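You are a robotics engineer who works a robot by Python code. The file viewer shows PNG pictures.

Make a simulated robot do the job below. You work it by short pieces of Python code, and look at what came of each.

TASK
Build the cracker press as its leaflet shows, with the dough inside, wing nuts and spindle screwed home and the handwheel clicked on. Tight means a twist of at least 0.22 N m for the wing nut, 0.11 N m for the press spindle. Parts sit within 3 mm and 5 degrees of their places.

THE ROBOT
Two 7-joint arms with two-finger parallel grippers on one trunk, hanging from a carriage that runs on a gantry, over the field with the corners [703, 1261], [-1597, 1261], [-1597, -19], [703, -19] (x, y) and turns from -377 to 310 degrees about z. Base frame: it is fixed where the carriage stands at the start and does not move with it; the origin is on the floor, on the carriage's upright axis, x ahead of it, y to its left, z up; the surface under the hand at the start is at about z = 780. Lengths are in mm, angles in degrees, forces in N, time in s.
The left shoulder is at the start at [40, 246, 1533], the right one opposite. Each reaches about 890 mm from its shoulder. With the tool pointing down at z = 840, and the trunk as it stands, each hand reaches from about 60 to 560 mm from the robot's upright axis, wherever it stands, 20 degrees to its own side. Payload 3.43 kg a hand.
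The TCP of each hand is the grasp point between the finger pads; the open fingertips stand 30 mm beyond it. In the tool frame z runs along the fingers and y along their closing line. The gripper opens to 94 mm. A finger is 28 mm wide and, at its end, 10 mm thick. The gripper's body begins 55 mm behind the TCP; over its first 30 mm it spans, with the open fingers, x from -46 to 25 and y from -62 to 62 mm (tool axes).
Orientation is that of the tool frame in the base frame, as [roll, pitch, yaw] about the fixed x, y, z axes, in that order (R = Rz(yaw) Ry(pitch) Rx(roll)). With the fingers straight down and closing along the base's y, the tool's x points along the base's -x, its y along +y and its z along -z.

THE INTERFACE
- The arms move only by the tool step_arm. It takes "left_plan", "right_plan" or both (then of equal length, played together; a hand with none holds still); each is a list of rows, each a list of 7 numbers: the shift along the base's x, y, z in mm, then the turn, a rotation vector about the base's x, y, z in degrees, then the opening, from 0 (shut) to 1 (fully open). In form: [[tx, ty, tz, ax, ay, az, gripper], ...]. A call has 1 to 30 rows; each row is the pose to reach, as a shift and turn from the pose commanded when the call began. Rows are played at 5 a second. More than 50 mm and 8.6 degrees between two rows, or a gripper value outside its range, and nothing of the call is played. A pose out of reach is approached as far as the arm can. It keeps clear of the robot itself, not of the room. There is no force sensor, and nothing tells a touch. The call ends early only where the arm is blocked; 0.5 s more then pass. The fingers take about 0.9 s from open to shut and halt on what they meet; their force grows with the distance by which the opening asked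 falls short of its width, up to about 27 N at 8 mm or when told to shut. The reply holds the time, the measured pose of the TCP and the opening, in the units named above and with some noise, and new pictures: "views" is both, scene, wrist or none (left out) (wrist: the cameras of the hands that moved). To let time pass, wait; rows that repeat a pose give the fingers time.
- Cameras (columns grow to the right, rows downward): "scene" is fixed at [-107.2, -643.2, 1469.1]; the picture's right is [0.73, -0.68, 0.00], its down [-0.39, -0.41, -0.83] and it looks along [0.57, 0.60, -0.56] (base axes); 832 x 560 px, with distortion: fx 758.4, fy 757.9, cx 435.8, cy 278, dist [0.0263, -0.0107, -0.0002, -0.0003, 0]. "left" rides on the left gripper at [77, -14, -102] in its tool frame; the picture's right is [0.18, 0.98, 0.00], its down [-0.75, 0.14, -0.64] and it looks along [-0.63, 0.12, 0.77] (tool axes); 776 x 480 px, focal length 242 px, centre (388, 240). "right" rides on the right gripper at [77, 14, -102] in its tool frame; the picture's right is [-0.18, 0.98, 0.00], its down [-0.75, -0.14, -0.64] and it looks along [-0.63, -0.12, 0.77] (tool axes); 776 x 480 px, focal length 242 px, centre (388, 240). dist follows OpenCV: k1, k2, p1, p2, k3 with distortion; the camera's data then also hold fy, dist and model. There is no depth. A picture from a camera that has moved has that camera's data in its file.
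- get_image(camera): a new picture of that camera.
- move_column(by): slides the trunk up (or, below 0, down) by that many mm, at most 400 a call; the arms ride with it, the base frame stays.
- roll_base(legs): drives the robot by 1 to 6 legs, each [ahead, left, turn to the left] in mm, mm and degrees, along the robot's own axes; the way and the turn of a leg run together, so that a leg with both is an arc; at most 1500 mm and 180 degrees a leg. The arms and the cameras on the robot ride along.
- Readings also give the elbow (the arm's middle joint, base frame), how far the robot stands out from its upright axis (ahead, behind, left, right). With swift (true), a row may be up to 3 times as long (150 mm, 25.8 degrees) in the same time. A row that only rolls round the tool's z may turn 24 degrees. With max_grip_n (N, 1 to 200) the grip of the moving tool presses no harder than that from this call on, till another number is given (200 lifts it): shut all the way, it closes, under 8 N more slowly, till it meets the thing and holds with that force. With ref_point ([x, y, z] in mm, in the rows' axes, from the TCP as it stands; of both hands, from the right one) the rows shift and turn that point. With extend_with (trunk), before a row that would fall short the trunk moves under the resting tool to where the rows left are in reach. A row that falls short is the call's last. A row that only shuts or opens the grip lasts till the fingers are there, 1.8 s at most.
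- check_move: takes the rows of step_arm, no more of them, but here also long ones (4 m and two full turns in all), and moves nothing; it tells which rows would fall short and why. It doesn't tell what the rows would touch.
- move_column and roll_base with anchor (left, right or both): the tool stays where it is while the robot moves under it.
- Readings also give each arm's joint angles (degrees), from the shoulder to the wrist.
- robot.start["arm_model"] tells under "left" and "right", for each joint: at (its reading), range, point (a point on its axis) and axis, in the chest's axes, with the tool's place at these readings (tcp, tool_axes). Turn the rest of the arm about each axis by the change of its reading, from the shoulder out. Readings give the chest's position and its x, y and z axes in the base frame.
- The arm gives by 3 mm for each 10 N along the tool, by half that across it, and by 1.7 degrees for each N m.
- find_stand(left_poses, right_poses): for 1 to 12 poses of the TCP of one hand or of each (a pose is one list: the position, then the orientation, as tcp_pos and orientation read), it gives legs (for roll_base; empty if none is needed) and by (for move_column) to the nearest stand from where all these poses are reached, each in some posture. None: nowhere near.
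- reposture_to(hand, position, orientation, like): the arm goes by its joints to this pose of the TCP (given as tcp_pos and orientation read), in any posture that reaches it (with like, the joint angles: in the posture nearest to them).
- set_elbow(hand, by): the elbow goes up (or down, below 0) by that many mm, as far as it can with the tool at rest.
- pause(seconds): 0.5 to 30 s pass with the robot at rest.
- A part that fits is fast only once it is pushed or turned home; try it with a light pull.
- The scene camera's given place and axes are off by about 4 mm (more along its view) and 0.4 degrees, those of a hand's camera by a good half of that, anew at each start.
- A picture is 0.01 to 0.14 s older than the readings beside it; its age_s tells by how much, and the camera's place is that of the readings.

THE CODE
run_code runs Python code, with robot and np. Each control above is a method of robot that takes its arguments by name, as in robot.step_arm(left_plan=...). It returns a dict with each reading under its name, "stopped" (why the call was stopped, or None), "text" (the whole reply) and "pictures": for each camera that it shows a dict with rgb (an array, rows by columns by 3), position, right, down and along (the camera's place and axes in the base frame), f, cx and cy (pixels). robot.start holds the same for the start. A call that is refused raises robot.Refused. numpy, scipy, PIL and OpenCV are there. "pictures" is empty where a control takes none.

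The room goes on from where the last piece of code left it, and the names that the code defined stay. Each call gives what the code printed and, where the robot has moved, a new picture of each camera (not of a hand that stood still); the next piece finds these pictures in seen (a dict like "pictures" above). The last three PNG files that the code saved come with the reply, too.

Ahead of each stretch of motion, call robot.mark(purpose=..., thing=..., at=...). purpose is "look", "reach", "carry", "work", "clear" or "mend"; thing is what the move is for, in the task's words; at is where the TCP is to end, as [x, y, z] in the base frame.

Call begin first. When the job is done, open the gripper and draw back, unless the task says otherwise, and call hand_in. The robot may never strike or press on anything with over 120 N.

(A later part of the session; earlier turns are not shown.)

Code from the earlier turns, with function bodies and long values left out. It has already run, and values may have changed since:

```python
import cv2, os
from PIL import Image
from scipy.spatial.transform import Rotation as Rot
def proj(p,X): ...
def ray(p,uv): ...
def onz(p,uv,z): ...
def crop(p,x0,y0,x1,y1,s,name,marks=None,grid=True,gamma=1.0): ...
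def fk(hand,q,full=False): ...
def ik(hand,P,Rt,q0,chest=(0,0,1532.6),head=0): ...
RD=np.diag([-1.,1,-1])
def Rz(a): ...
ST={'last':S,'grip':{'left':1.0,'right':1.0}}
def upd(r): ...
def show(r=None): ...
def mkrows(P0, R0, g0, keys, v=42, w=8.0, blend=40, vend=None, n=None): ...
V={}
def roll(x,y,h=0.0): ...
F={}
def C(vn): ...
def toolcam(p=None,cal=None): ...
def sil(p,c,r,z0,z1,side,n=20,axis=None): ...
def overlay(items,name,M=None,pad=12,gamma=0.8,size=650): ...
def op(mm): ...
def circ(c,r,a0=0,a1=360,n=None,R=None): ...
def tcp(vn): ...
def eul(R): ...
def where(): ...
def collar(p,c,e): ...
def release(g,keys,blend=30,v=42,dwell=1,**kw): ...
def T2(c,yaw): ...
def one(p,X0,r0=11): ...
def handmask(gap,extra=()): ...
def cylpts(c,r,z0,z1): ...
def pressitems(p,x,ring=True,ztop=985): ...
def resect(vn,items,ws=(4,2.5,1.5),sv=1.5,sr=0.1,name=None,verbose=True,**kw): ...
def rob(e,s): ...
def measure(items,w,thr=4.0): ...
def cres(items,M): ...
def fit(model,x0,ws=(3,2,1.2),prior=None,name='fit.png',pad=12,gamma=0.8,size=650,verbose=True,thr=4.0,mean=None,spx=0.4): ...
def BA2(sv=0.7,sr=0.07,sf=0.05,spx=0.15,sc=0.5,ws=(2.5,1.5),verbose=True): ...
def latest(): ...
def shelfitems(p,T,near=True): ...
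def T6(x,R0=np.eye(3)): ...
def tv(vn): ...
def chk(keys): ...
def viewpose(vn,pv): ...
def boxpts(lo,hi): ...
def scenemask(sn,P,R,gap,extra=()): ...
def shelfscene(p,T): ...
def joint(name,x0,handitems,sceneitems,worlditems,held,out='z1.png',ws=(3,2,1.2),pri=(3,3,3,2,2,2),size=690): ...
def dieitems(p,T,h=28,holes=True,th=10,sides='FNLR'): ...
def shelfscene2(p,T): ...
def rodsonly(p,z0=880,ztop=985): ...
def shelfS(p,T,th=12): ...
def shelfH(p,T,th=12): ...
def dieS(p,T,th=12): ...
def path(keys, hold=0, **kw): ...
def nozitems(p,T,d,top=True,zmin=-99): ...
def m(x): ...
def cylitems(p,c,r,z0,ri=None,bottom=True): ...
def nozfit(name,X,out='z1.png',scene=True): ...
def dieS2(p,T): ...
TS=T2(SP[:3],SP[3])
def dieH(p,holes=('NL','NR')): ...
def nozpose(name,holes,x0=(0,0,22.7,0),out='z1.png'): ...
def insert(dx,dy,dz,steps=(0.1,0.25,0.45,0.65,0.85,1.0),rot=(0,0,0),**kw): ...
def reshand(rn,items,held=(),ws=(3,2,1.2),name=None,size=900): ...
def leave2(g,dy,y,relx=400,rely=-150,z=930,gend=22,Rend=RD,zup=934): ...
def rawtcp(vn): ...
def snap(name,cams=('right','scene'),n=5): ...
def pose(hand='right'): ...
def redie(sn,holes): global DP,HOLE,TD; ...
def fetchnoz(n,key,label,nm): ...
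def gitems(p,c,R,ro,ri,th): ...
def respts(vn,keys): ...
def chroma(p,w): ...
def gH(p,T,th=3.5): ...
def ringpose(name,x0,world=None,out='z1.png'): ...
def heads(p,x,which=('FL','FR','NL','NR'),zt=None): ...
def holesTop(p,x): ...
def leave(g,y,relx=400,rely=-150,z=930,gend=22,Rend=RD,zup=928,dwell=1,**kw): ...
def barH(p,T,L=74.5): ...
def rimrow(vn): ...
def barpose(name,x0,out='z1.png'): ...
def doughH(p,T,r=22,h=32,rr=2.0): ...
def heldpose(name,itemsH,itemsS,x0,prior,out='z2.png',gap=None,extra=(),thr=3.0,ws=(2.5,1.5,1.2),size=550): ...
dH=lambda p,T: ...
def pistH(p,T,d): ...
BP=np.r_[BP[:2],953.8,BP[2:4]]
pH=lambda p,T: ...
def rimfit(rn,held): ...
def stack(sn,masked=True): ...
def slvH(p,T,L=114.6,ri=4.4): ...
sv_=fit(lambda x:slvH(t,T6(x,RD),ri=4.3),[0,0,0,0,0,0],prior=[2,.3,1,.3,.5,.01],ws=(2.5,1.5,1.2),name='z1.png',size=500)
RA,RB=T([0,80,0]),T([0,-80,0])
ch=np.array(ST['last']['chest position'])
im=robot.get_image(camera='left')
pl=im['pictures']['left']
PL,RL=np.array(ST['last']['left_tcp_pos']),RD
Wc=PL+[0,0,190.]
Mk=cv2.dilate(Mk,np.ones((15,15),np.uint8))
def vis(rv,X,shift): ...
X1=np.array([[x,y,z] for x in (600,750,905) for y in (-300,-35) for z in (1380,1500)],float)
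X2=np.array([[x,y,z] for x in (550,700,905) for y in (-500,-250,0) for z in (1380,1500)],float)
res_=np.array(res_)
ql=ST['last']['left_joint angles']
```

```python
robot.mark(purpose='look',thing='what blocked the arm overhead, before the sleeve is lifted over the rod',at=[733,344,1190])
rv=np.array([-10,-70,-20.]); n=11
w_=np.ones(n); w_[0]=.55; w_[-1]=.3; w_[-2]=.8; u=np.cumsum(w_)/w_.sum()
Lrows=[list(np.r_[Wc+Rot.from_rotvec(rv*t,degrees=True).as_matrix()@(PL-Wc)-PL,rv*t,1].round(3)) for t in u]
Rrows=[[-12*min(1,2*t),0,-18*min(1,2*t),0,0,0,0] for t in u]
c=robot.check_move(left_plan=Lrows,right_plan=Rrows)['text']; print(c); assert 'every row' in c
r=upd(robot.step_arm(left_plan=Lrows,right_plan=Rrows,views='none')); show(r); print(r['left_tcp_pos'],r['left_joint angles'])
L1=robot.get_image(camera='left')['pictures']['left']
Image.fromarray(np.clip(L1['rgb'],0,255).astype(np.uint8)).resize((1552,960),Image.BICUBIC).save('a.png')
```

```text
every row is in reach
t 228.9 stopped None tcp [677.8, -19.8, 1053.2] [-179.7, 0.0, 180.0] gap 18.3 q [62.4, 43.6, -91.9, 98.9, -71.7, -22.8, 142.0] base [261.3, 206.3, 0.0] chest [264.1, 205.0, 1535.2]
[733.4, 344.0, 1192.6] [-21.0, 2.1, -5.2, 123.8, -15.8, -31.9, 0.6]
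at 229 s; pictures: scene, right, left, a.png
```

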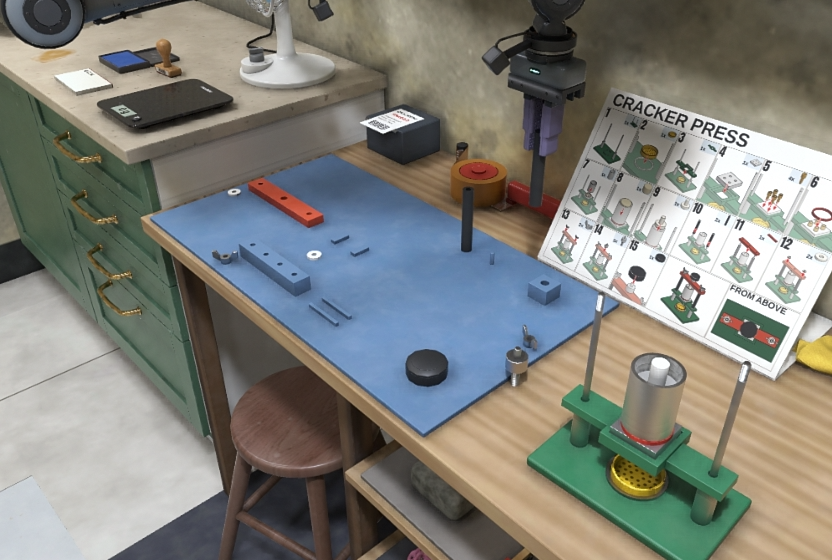

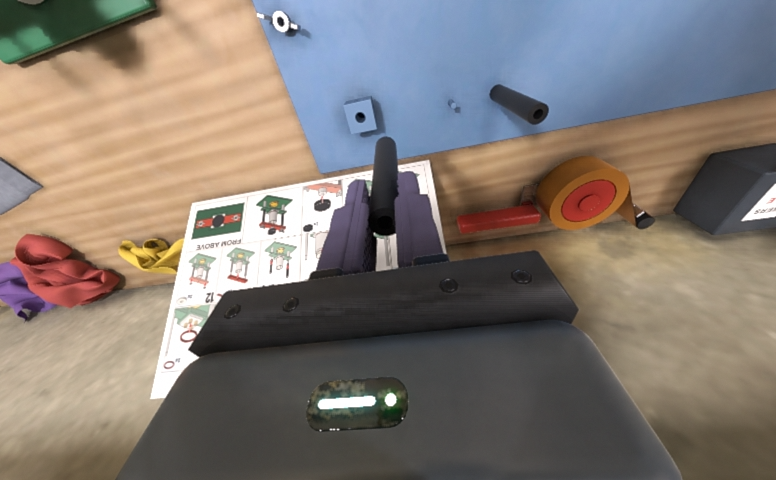

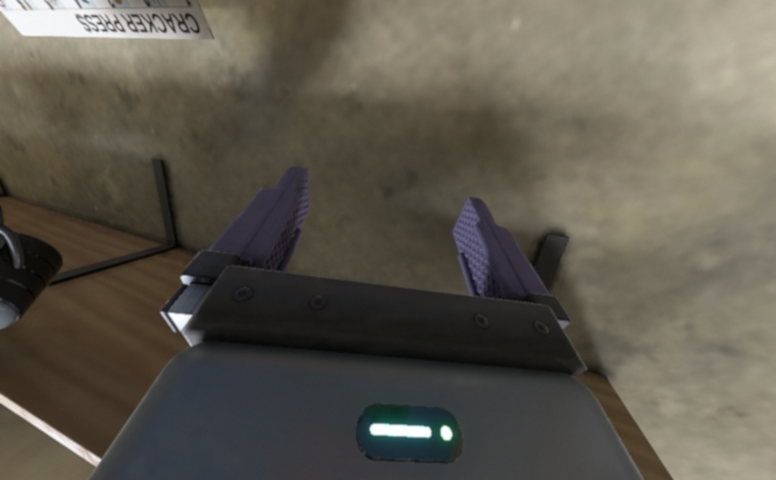

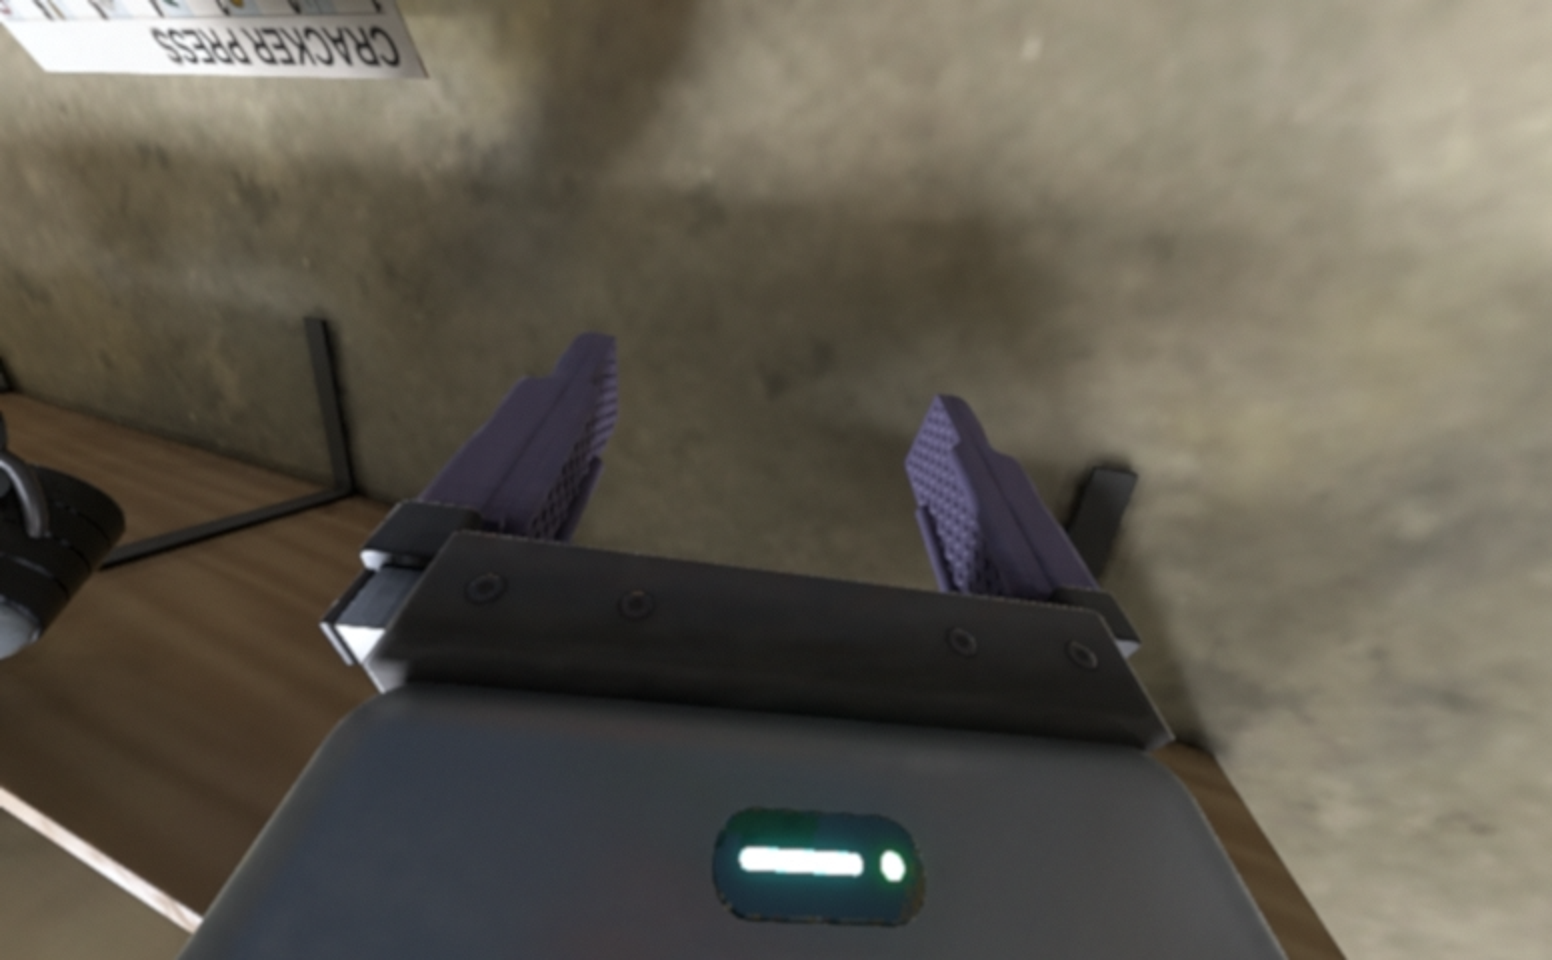

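```python
def onx(p,uv,x):
    v=ray(p,uv); return p['position']+v*(x-p['position'][0])/v[0]
L1['position']=np.array(L1['position'],float)
for xw in (905,925):
    A=[onx(L1,uv,xw) for uv in [(10,198),(100,227),(176,248),(605,376)]]; print(np.array(A)); zs=np.mean([a[2] for a in A])
    print('front',[onz(L1,uv,zs) for uv in [(0,395),(50,426),(100,457)]])
print('leaflet top corners', onz(L1,(213,38),1047),onz(L1,(23,35),1047))
robot.mark(purpose='carry',thing='sleeve 1',at=[466.6,-284.7,976])
roll(25,0)
L2=robot.get_image(camera='left')['pictures']['left']; L2['position']=np.array(L2['position'],float)
Image.fromarray(np.clip(L2['rgb'],0,255).astype(np.uint8)).resize((1552,960),Image.BICUBIC).save('a.png')
```

```text
[[ 905.   -644.08 1369.31]
 [ 905.   -320.36 1374.5 ]
 [ 905.   -104.12 1370.37]
 [ 905.    587.65 1370.05]]
front [array([ 661.99,   65.46, 1371.06]), array([ 662.48,  128.84, 1371.06]), array([ 662.91,  183.23, 1371.06])]
[[ 925.   -714.32 1384.21]
 [ 925.   -368.33 1389.76]
 [ 925.   -137.22 1385.34]
 [ 925.    602.14 1385.  ]]
front [array([ 665.28,   44.03, 1386.08]), array([ 665.8 ,  111.76, 1386.08]), array([ 666.26,  169.89, 1386.08])]
leaflet top corners [ 900.72   41.88 1047.  ] [ 902.18 -368.72 1047.  ]
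t 231.3 stopped None tcp [439.2, -221.9, 1052.4] [-179.7, 0.0, 180.0] gap 18.3 q [62.4, 43.6, -91.9, 98.9, -71.7, -22.8, 142.0] base [24.8, 3.7, -0.1] chest [25.8, 4.1, 1533.5]
at 231 s; pictures: scene, right, left, a.png
```

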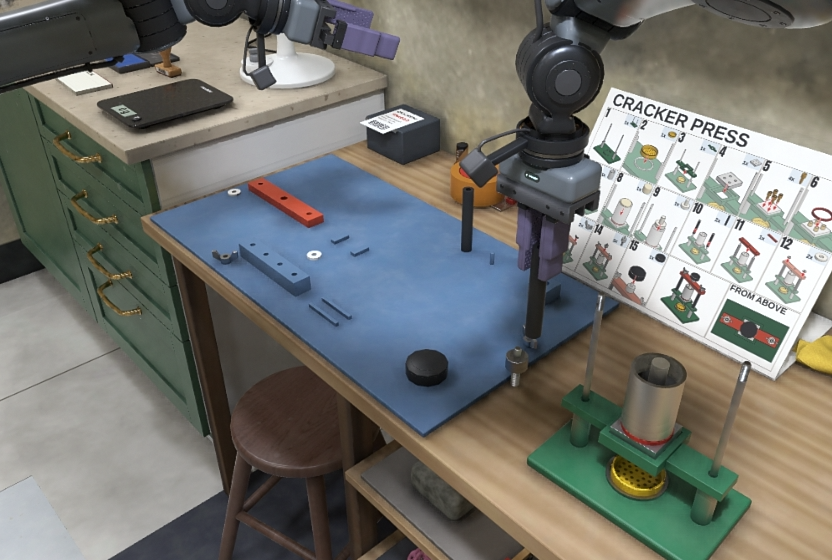

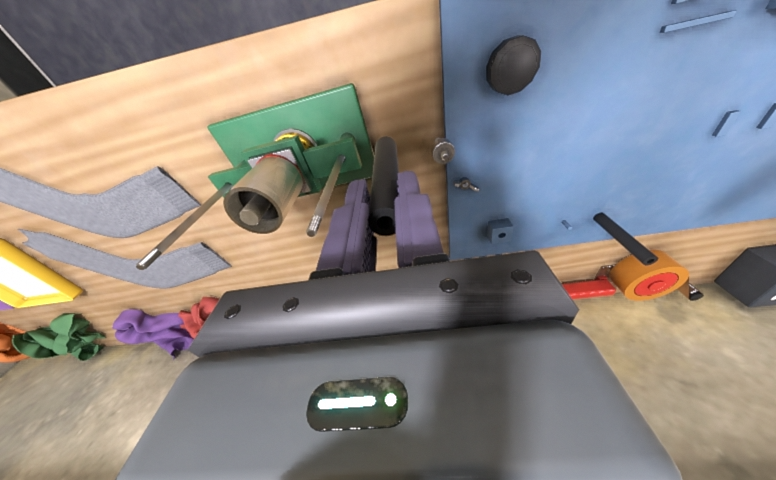

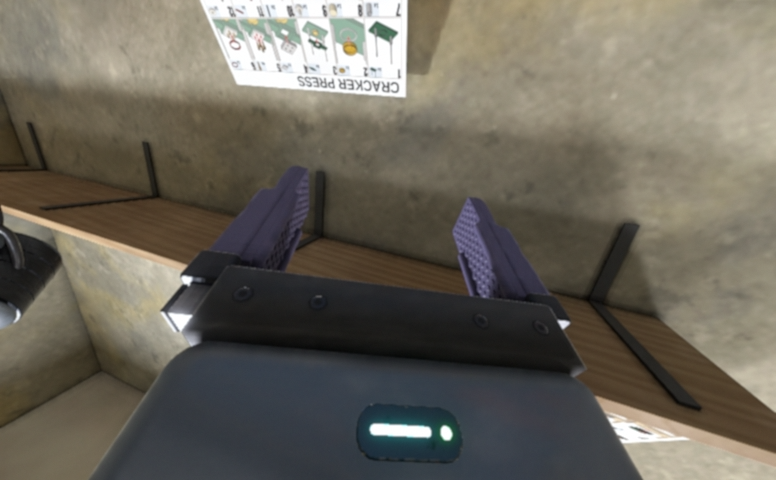

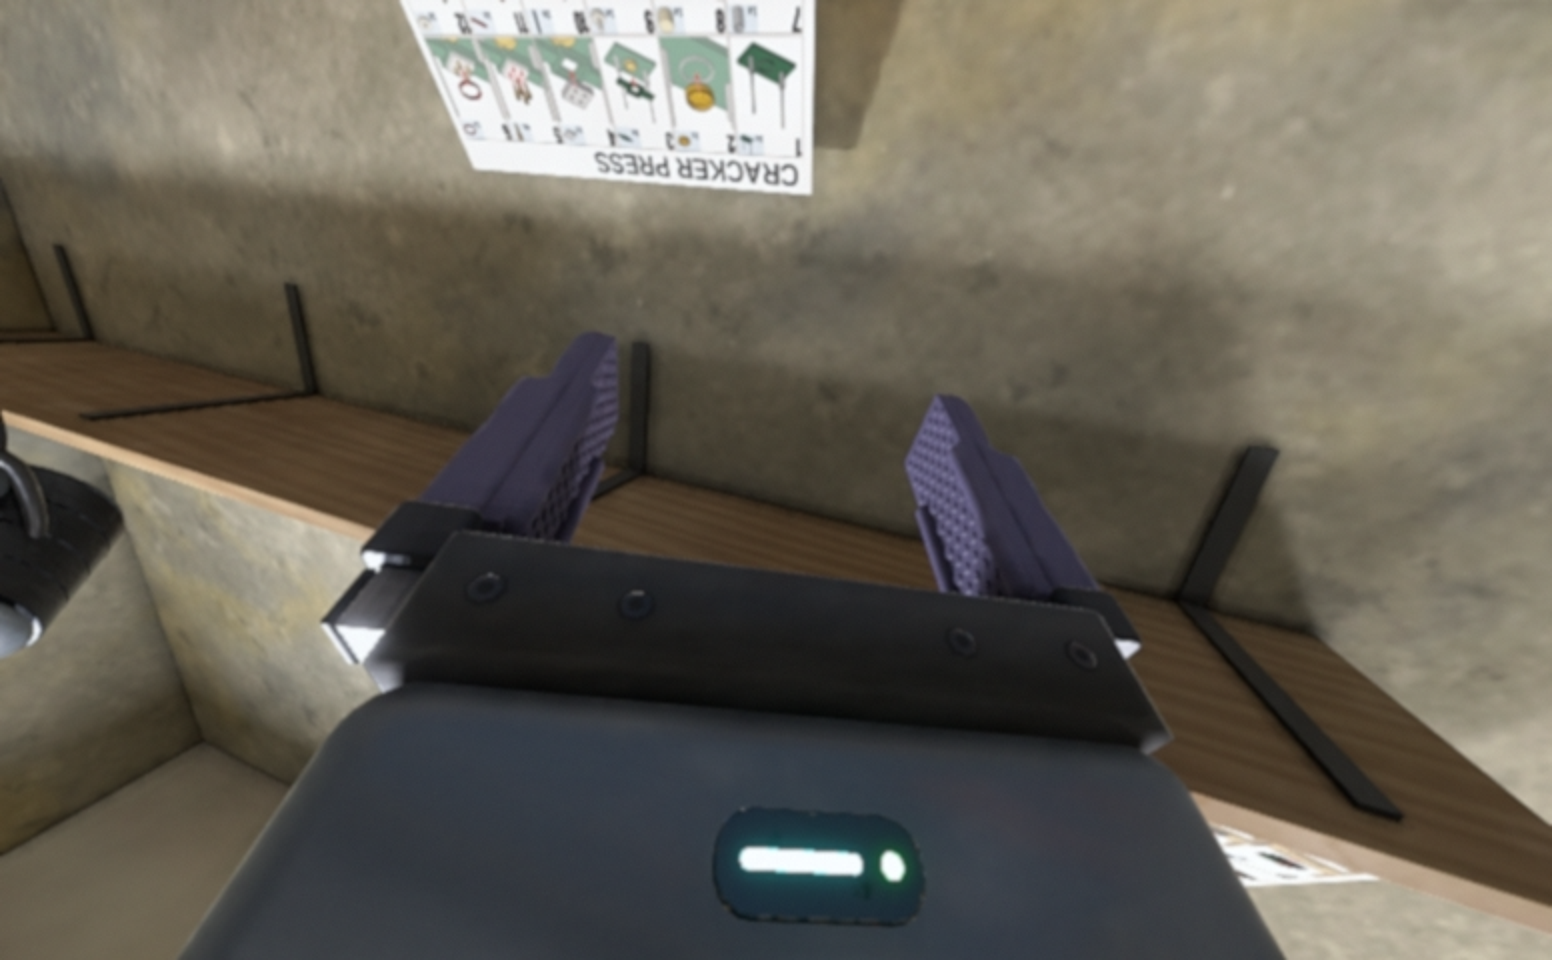

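```python
print([onz(L2,uv,1380) for uv in [(2,206),(180,268),(600,398),(775,450)]], [onx(L2,uv,915) for uv in [(45,170),(157,197),(655,318)]])
snap('76'); P,R=where()
V['r76']['mask']=handmask(18.3)
print(sv_)
def slvS(b,T,L=114.6):
    o=T([0,0,0]); R=np.array([T(e)-o for e in np.eye(3)]).T; loc=R.T@(b['position']-o); A=np.degrees(np.arctan2(loc[1],loc[0])); ax=R[:,2]
    return [(b,T(circ([0,0,-L],9,A-70,A+70,14))),(b,sil(b,o,9,-L+2,-35,1,30,ax)),(b,sil(b,o,9,-L+2,-35,-1,30,ax))]
x,T=heldpose('76',slvH,slvS,sv_,[1.5,1,1.5,1,1,.001])
print('bottom',T([0,0,-114.6]))
```

```text
[array([ 646.7, -829.7, 1380. ]), array([ 633.97, -252.41, 1380.  ]), array([ 643.97,  372.14, 1380.  ]), array([ 649.37,  525.28, 1380.  ])] [array([  915.  , -1365.14,  1381.46]), array([ 915.  , -762.9 , 1382.92]), array([ 915.  ,  584.87, 1388.16])]
TCP [ 438.99 -221.12 1052.03] rot [-0.29  0.03 -0.07]
[ 1.42  0.11 -0.14  0.26  0.14 -0.  ]
fit [ 1.5   0.02 -0.22  0.45  0.12 -0.  ] sd [0.16 0.13 0.19 0.1  0.1  0.  ] n 128 med 0.16
origin [ 437.49 -221.1  1052.25] tilt [-0.74  0.15 -0.07]
bottom [ 437.19 -222.57  937.66]
at 231 s; pictures: z2.png
```

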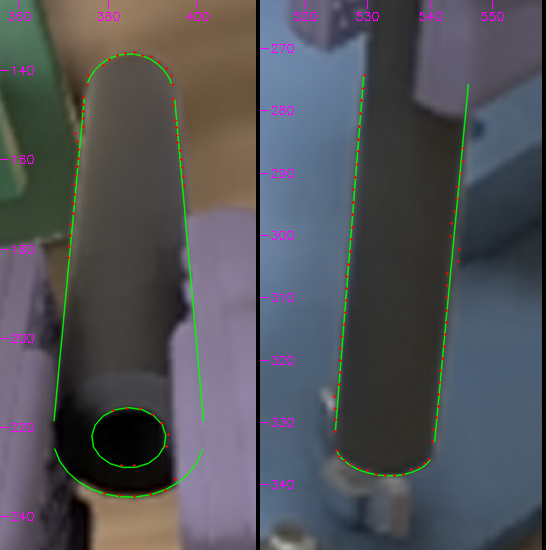

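```python
sv_=np.array([1.47,0.05,-0.2,0.33,0.13,0])
def toolfor(xh,origin,yaw=0.0):
    R=Rz(yaw)@RD@Rot.from_rotvec(xh[3:6],degrees=True).as_matrix().T
    return np.array(origin,float)-R@xh[:3],R
Pt,Rt=toolfor(sv_,[RA[0],RA[1],1012.3+114.6+7])
print(Pt,eul(Rt))
P0,R0=pose()
rows=mkrows(P0,R0,0,[((P0[0]+8,P0[1]-15,1148),None,None),((Pt[0],Pt[1],1148),Rt,None),(Pt,Rt,None)],v=25,w=7.5,blend=[45,8],n=10)
n=len(rows); w_=np.ones(n); w_[0]=.6; w_[-1]=.5; u=np.cumsum(w_)/w_.sum()
def lp(t): return Wc+Rot.from_rotvec(rv*t,degrees=True).as_matrix()@(PL-Wc)
Lrows=[list(np.r_[lp(1-t)-lp(1),-rv*t,1].round(3)) for t in u]
print(rows[:,:3]+P0, np.diff(u).max()*np.linalg.norm(rv))
c=robot.check_move(left_plan=Lrows,right_plan=rows.round(4).tolist())['text']; print(c); assert 'every row' in c
r=upd(robot.step_arm(left_plan=Lrows,right_plan=rows.round(4).tolist(),views='none')); show(r); print(r['left_tcp_pos'],r['left_orientation'],r['left_joint angles'])
snap('77'); where()
```

```text
[ 468.11 -284.72 1133.7 ] [ 0.33 -0.13  0.  ]
[[ 439.78 -222.6  1061.52]
 [ 441.22 -225.3  1078.78]
 [ 442.66 -228.   1096.04]
 [ 444.25 -231.04 1113.23]
 [ 446.82 -236.37 1129.69]
 [ 451.36 -246.36 1143.13]
 [ 458.   -261.46 1148.  ]
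 [ 464.98 -277.53 1147.99]
 [ 468.11 -284.72 1138.96]
 [ 468.11 -284.72 1133.7 ]] 8.075240910274218
every row is in reach
t 234.3 stopped None tcp [470.1, -283.9, 1134.1] [179.9, 0.3, -180.0] gap 18.3 q [82.2, 51.8, -104.0, 103.6, -71.2, -9.5, 140.8] base [24.3, 3.4, -0.1] chest [25.4, 3.9, 1533.0]
[327.3, 202.5, 1065.7] [-179.7, 0.2, -180.0] [-21.3, 3.3, -9.2, 124.3, -0.3, -102.4, 10.1]
TCP [ 469.74 -283.   1133.54] rot [ 0.22 -0.23  0.1 ]
at 234 s; pictures: scene, right, left
```

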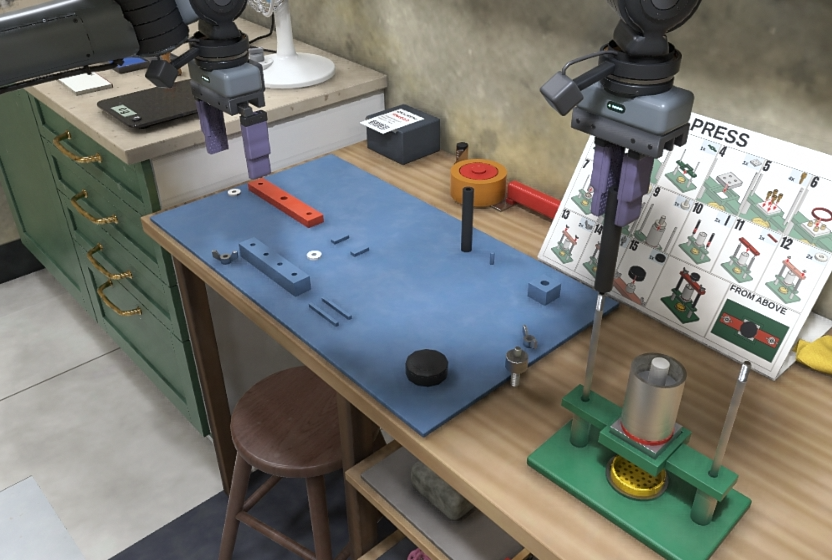

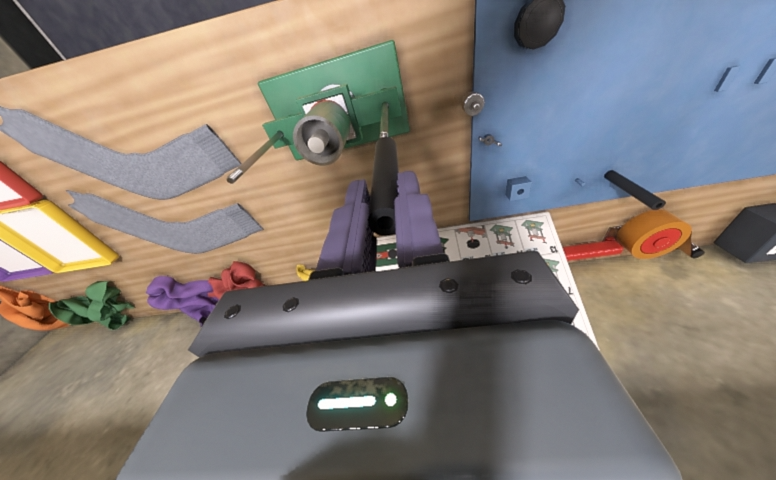

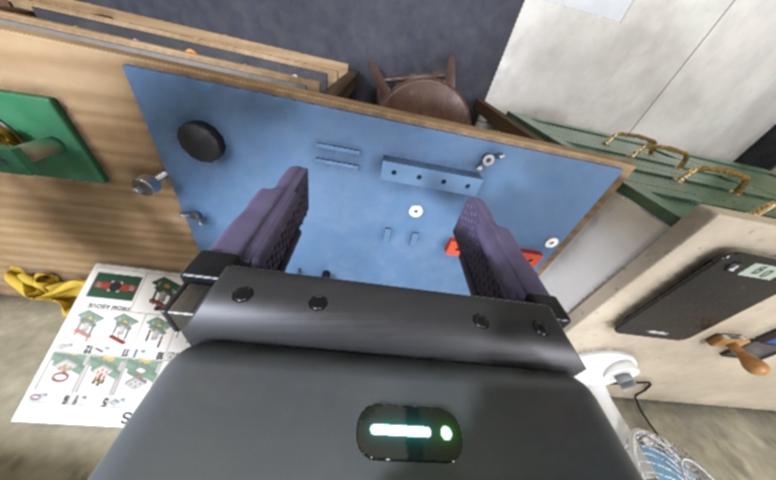

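```python
def lateral(p,c,r,z0,z1,tilt=True,thr=3.0,name=None,ax0=(0,0,1)):
    # lateral offset (at height z=c[2]) and lean of an upright cylinder, across the view
    c=np.array(c,float); d=c-p['position']; d[2]=0; d/=np.linalg.norm(d); e=np.array([d[1],-d[0],0])
    def m(x):
        ax=np.array(ax0,float)+e*np.radians(x[1]); o=c+e*x[0]
        return [(p,sil(p,o,r+x[2],z0,z1,s_,40,ax)) for s_ in (1,-1)]
    x=fit(m,[0,0,0],prior=[5,2 if tilt else .001,.5],ws=(3,2,1.2),name=name,thr=thr,verbose=False,size=500)
    return x,ST['sd'].copy(),e,m(x)
def slvcheck(nm,ROD,zr=(900,985),name='z1.png'):
    P,R=tcp('r'+nm); p=C('r'+nm); b=C('s'+nm); p['mask']=None; b['mask']=None
    p.pop('mask'); b.pop('mask')
    Th=T6(sv_,RD); T=lambda X:P+Th(X)@R.T; Bt=T([0,0,-114.6]); ax=(T([0,0,0])-Bt)/114.6
    print('model bottom',Bt,'minus rod',Bt[:2]-ROD[:2],'lean',np.degrees(ax[:2]))
    A=[];bb=[];its=[]
    for cam,zs in ((p,(2,60)),(b,(2,75))):
        xs,sds,e,i1=lateral(cam,Bt,9,*zs,ax0=ax); xr,sdr,e2,i2=lateral(cam,[ROD[0],ROD[1],1012],4,zr[0]-1012,zr[1]-1012)
        off=(Bt+e*xs[0]-np.array([ROD[0],ROD[1],Bt[2]])-e2*xr[0])@e
        print('e',e[:2],'sleeve',xs,sds,'rod',xr,sdr,'off %.2f'%off); A.append(e[:2]); bb.append(off); its+=i1+i2
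    o=np.linalg.solve(np.array(A),np.array(bb)); print('sleeve minus rod (x,y)',o); overlay(its,name,None,12,.8,700); return o
o=slvcheck('77',np.array(RA))
```

```text
model bottom [ 468.46 -283.18 1019.13] minus rod [1.82 1.5 ] lean [-0.1   0.11]
e [-0.2  -0.98] sleeve [-1.1   0.74 -0.35] [0.1  0.15 0.04] rod [0.02 0.3  0.12] [0.17 0.14 0.05] off -2.96
e [ 0.53 -0.85] sleeve [0.6  0.18 0.15] [0.11 0.14 0.05] rod [-0.04 -0.08  0.11] [0.17 0.13 0.06] off 0.33
sleeve minus rod (x,y) [4.12 2.17]
at 234 s; pictures: z1.png
```

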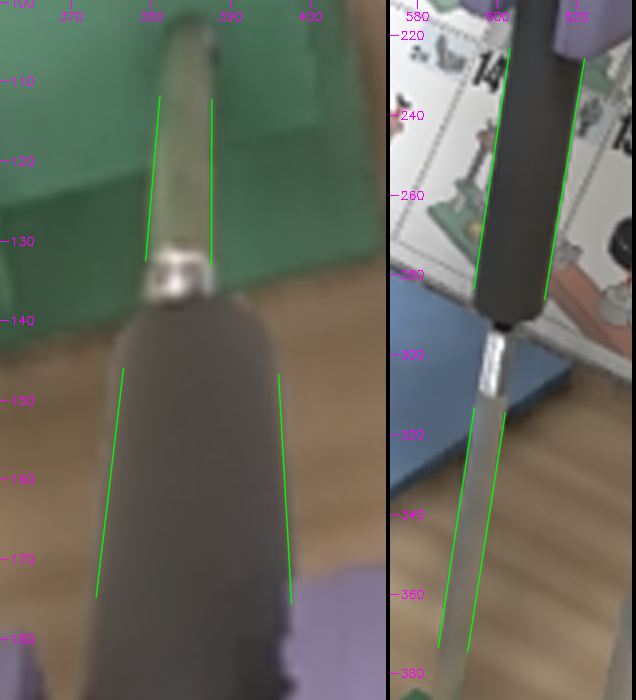

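```python
ims=[]
t=toolcam()
for vn in ['r74','r75','r76','r77']:
    o=crop(V[vn],362,128,410,200,9,None,gamma=0.7)
    X0=lambda X:np.array(X,float)*[1,-1,-1]+[1.47,0,-0.2]
    for it in slvH(t,lambda X:T6(np.array([1.47,0.0,-0.2,0,0.13,0]),RD)(X))[2:]:
        for uv in proj(t,it[1])[::2]: cv2.circle(o,(int(round((uv[0]-362)*9)),int(round((uv[1]-128)*9))),1,(0,255,0),-1)
    ims.append(o)
Image.fromarray(np.hstack(ims)).save('a.png')
```

```text
at 234 s; pictures: a.png
```

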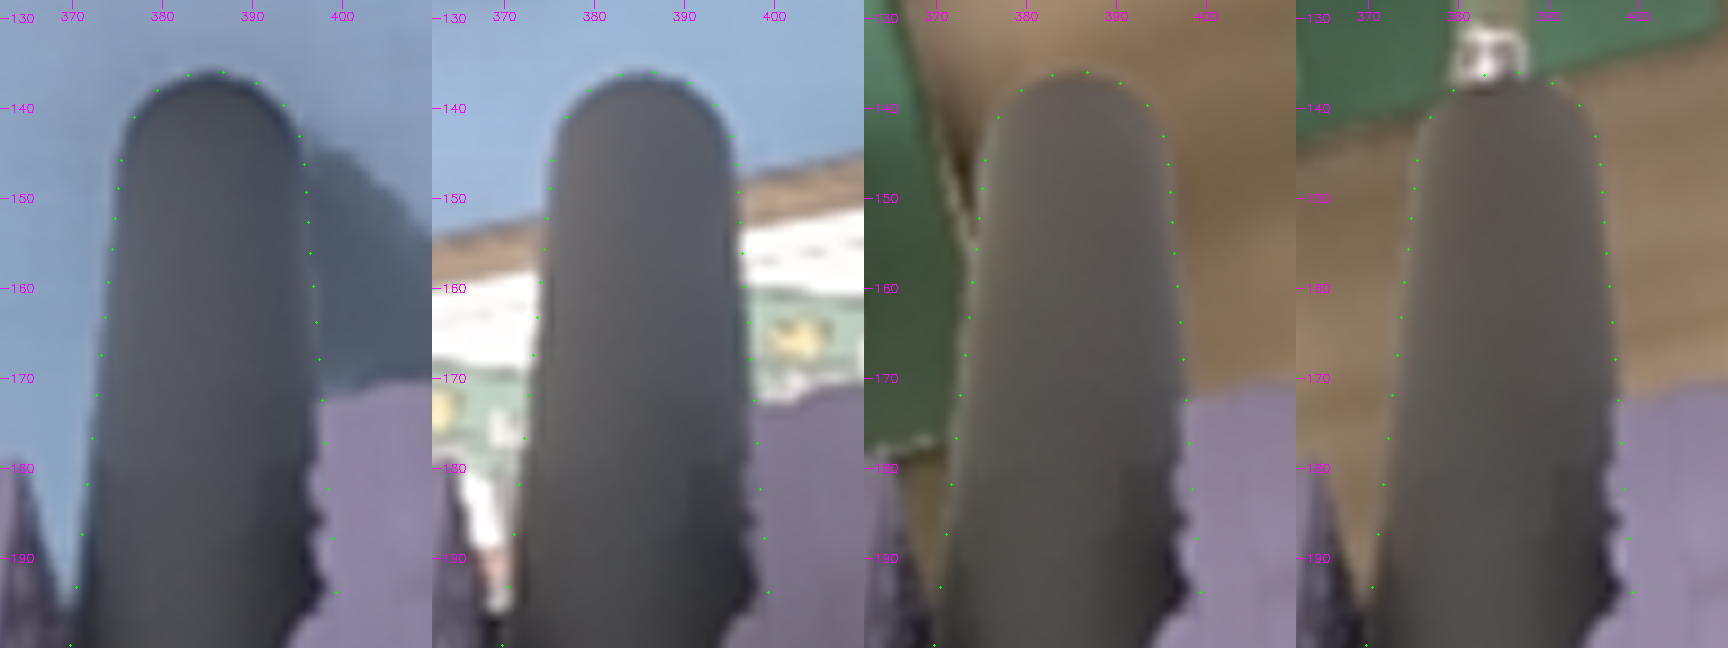

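```python
sv_=np.array([1.47,0.05,-0.2,0.08,0.13,0])
slvm=lambda x:[T6(x,RD)(cylpts([0,0],9.5,-115,0))]
def baseH(p):
    return []
print([k for k in F.keys()])
P,R=reshand('r77',lambda p:rodsonly(p,z0=875,ztop=1005)+shelfH(p,TS,11.2)[:8]+barH(p,T6(np.r_[BP,0]),74.4)[:2],slvm(sv_),name='z2.png')
o=slvcheck('77',np.array(RA))
```

```text
['rack1', 'rack2', 'rack3', 'rack4', 'bar1', 'bar2', 'bar3', 'die1', 'die2', 'die3', 'die4', 'w1', 'w2', 'blk', 'sh1', 'sh2', 'nut1']
fit [-0.21 -0.38  0.3  -0.02 -0.03 -0.03] sd [0.3  0.27 0.33 0.05 0.04 0.04] n 221 med 0.29
TCP [ 469.58 -283.47 1133.89] [ 0.2  -0.26  0.07]
model bottom [ 468.36 -283.19 1019.48] minus rod [1.73 1.49] lean [-0.13 -0.12]
e [-0.2  -0.98] sleeve [-0.62  0.5  -0.36] [0.1  0.15 0.04] rod [0.55 0.3  0.11] [0.17 0.14 0.05] off -2.97
e [ 0.53 -0.85] sleeve [ 0.65 -0.02  0.15] [0.11 0.14 0.05] rod [-0.04 -0.08  0.11] [0.17 0.13 0.06] off 0.34
sleeve minus rod (x,y) [4.16 2.19]
at 234 s; pictures: z2.png, z1.png
```

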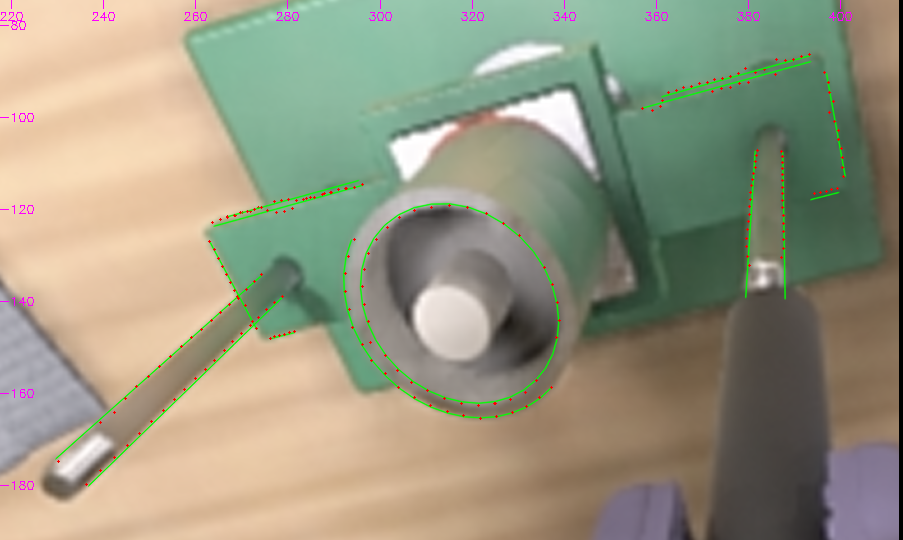

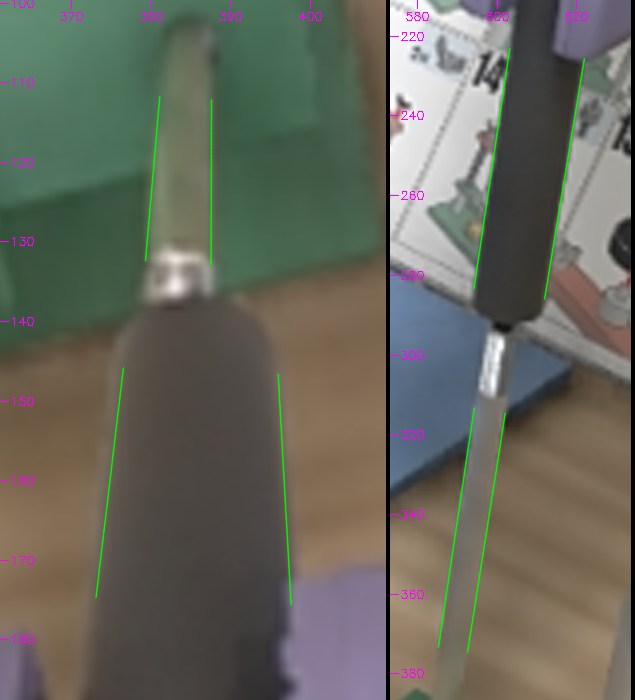

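```python
path([[-1.6,-1.1,-1.5,0.03,0.07,0],[-2.3,-1.5,-4,0.05,0.1,0],[-2.3,-1.5,-5.2,0.05,0.1,0]])
snap('78'); where()
P,R=reshand('r78',lambda p:rodsonly(p,z0=875,ztop=1005)+shelfH(p,TS,11.2)[:8]+barH(p,T6(np.r_[BP,0]),74.4)[:2],slvm(sv_))
o=slvcheck('78',np.array(RA))
```

```text
t 235.3 stopped None tcp [466.0, -286.6, 1130.9] [179.6, -0.1, 179.9] gap 18.3 q [81.6, 52.3, -104.1, 103.4, -70.6, -9.4, 140.1] base [24.3, 3.4, -0.1] chest [25.4, 3.9, 1533.0]
TCP [ 466.05 -285.81 1129.52] rot [ 0.48  0.13 -0.03]
TCP [ 466.05 -285.81 1129.52] rot [ 0.48  0.13 -0.03]
fit [ 0.28 -0.13 -0.06  0.04 -0.05  0.04] sd [0.29 0.27 0.32 0.05 0.04 0.04] n 215 med 0.25
TCP [ 466.44 -285.81 1129.52] [0.52 0.08 0.01]
model bottom [ 464.55 -284.87 1015.12] minus rod [-2.09 -0.2 ] lean [ 0.21 -0.44]
e [-0.19 -0.98] sleeve [-0.24  0.06 -0.24] [0.13 0.18 0.05] rod [-0.04 -0.03  0.03] [0.18 0.14 0.06] off 0.38
e [ 0.53 -0.85] sleeve [ 0.87 -0.05  0.16] [0.11 0.14 0.05] rod [ 0.02 -0.03  0.11] [0.17 0.13 0.06] off -0.08
sleeve minus rod (x,y) [-0.6  -0.27]
at 235 s; pictures: scene, right, z1.png
```

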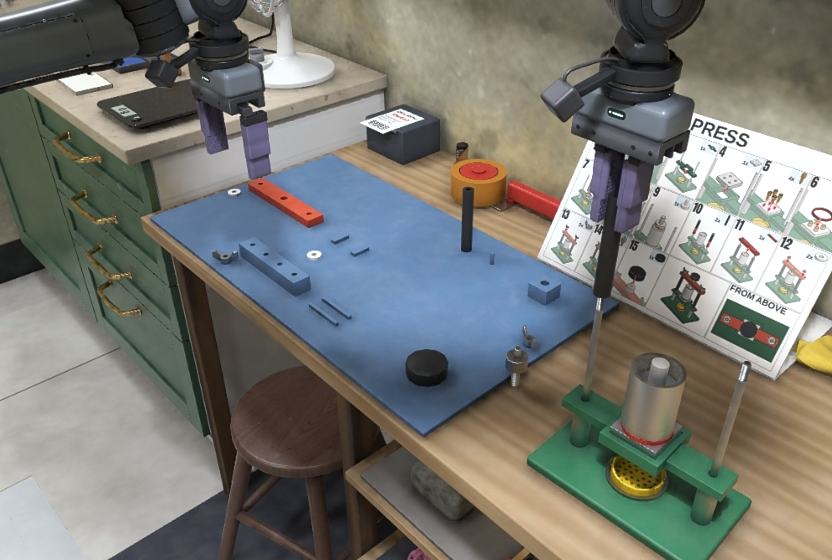

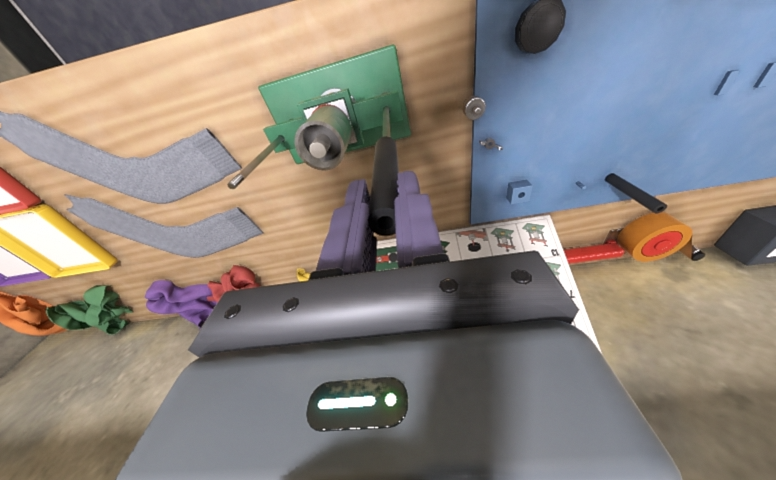

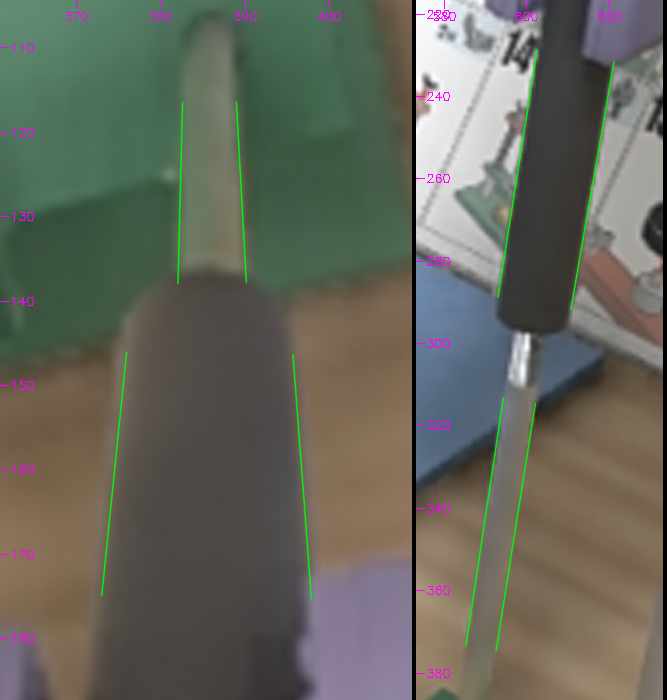

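```python
path([[1.0,0.9,-0.5,-0.3,-0.12,0],[1.0,0.9,-2,-0.3,-0.12,0],[1.0,0.9,-4,-0.3,-0.12,0],[1.0,0.9,-7,-0.3,-0.12,0],[1.0,0.9,-10,-0.3,-0.12,0]])
snap('79'); where()
P,R=reshand('r79',lambda p:rodsonly(p,z0=875,ztop=1000)+shelfH(p,TS,11.2)[:8]+barH(p,T6(np.r_[BP,0]),74.4)[:2],slvm(sv_))
o=slvcheck('79',np.array(RA))
x,T=heldpose('79',slvH,slvS,sv_,[1.5,1,3,1,1,.001])
```

```text
t 236.6 stopped None tcp [467.3, -285.7, 1119.5] [179.9, 0.3, 179.9] gap 18.3 q [80.5, 51.5, -104.4, 102.5, -69.5, -10.6, 139.8] base [24.3, 3.4, -0.1] chest [25.4, 3.9, 1533.0]
TCP [ 467.66 -284.74 1119.37] rot [ 0.13 -0.33  0.02]
TCP [ 467.66 -284.74 1119.37] rot [ 0.13 -0.33  0.02]
fit [-0.37  0.4   0.01  0.04  0.02  0.05] sd [0.29 0.27 0.31 0.05 0.04 0.04] n 213 med 0.26
TCP [ 467.28 -284.2  1119.35] [ 0.17 -0.31  0.07]
model bottom [ 466.17 -283.98 1004.94] minus rod [-0.47  0.7 ] lean [-0.18 -0.09]
e [-0.2  -0.98] sleeve [-0.44  0.29 -0.3 ] [0.13 0.2  0.05] rod [-0.06 -0.12  0.15] [0.2  0.15 0.06] off -0.97
e [ 0.53 -0.85] sleeve [0.98 0.   0.16] [0.11 0.14 0.05] rod [ 0.02 -0.01  0.11] [0.17 0.13 0.06] off 0.12
sleeve minus rod (x,y) [1.37 0.71]
fit [-0.51  0.04  2.43  0.22  0.59  0.  ] sd [0.16 0.13 0.18 0.1  0.1  0.  ] n 134 med 0.20
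origin [ 467.8  -284.15 1116.92] tilt [-0.05  0.28  0.07]
at 237 s; pictures: scene, right, z1.png, z2.png
```

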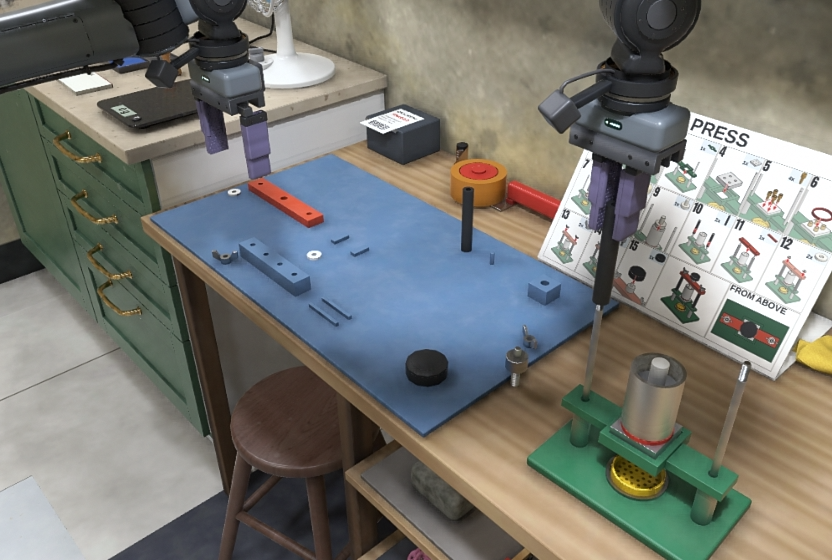

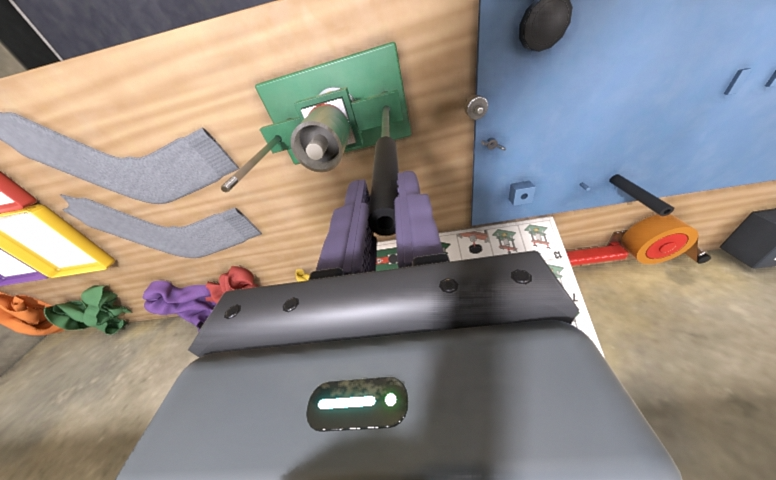

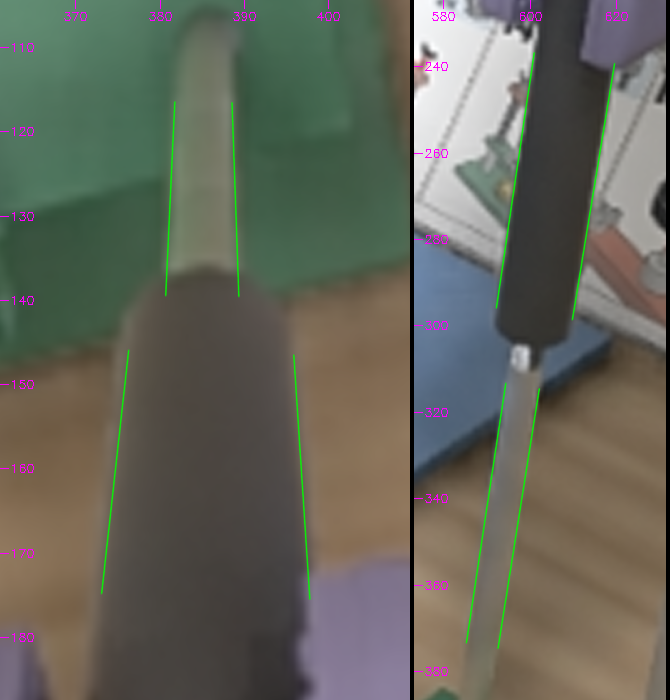

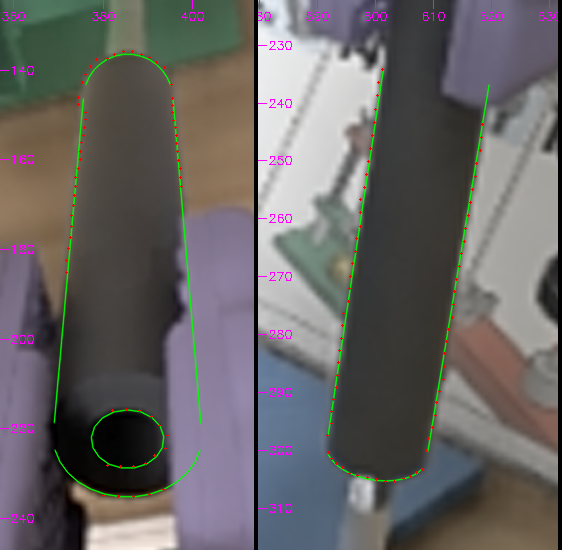

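```python
zs=[6,18,36,58,80,100,116,128,136,140,142.5,144.3]
path([[0.1*min(1,z/40),-0.3*min(1,z/40),-z,0,0.1*min(1,z/40),0] for z in zs])
snap('80'); where()
x,T=heldpose('80',slvH,slvS,sv_,[1.5,1,3,1,1,.001]); print('bottom',T([0,0,-114.6]))
```

```text
t 239.2 stopped None tcp [467.7, -286.8, 976.5] [179.9, 0.4, -180.0] gap 18.3 q [67.3, 42.2, -110.8, 83.5, -51.8, -12.9, 130.1] base [24.3, 3.4, -0.1] chest [25.4, 3.7, 1533.1]
TCP [ 467.33 -285.14  975.87] rot [ 0.13 -0.4   0.02]
TCP [ 467.33 -285.14  975.87] rot [ 0.13 -0.4   0.02]
fit [0.41 0.39 0.01 0.12 1.   0.  ] sd [0.19 0.14 0.22 0.11 0.13 0.  ] n 131 med 0.22
origin [ 466.92 -284.75  975.86] tilt [0.02 0.6  0.02]
bottom [ 465.73 -284.71  861.26]
at 239 s; pictures: scene, right, z2.png
```

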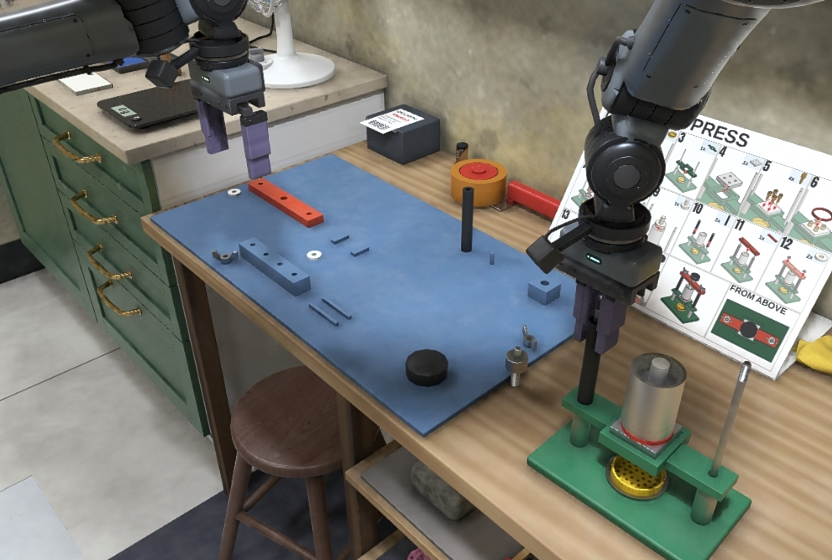

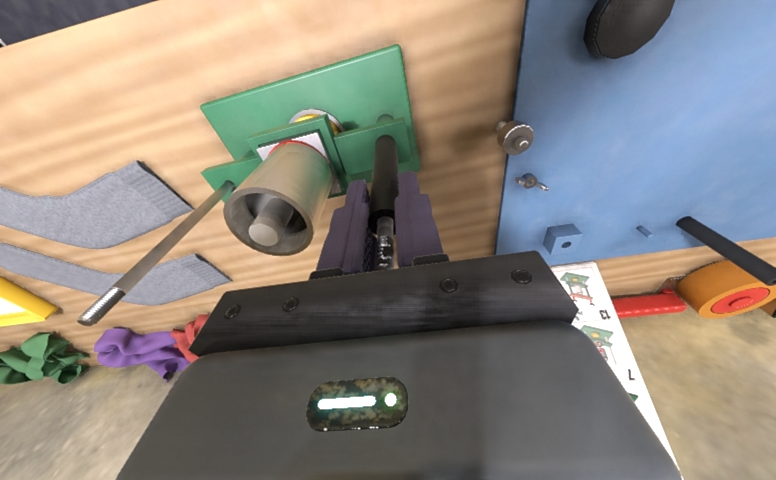

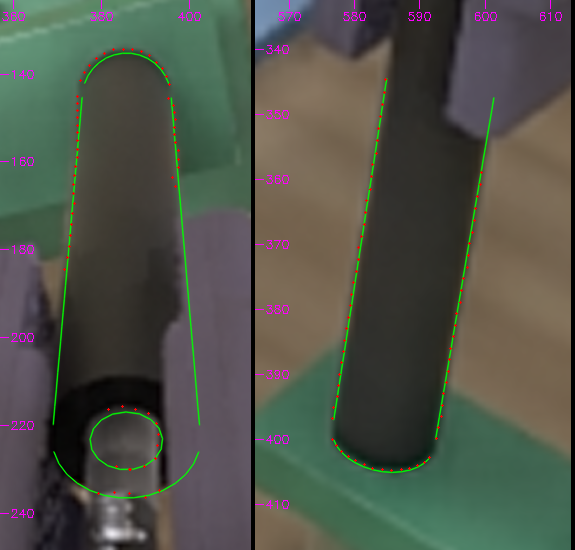

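```python
def m(x):
    T=T6(np.r_[x[:3],x[3:5],0]); out=[]
    for vn in ('r74','r75'):
        p=C(vn); p.pop('mask',None); out+=slvH(p,T)
    b=C('s80'); b.pop('mask',None); o=T([0,0,0]); ax=T([0,0,1])-o
    out+=[(b,sil(b,o,9,-112,-30,s_,30,ax)) for s_ in (1,-1)]
    return out
x2=fit(m,[682,118,904.3,0,0],prior=[5,5,1,.3,.3],ws=(4,2.5,1.2),name='z1.png',size=450); S2=x2[:3].copy()
robot.mark(purpose='clear',thing='sleeve 1',at=[445,-140,965])
release(op(36),[((422,-285,978),RD,None),((418,-215,974),RD,None),((445,-140,965),RD,op(40))],blend=[18,35],dwell=1)
```

```text
fit [683.97 126.32 898.59   0.15  -0.27] sd [0.14 0.12 0.34 0.08 0.09] n 231 med 0.22
t 241.5 stopped None tcp [444.3, -141.2, 964.0] [-179.9, -0.4, 179.9] gap 39.2 q [63.0, 25.4, -107.5, 81.5, -57.5, -19.6, 144.3] base [24.3, 3.4, -0.1] chest [26.5, 3.8, 1535.3]
TCP [ 444.31 -139.41  963.63] rot [-0.04  0.29 -0.01]
at 242 s; pictures: scene, right, z1.png
```

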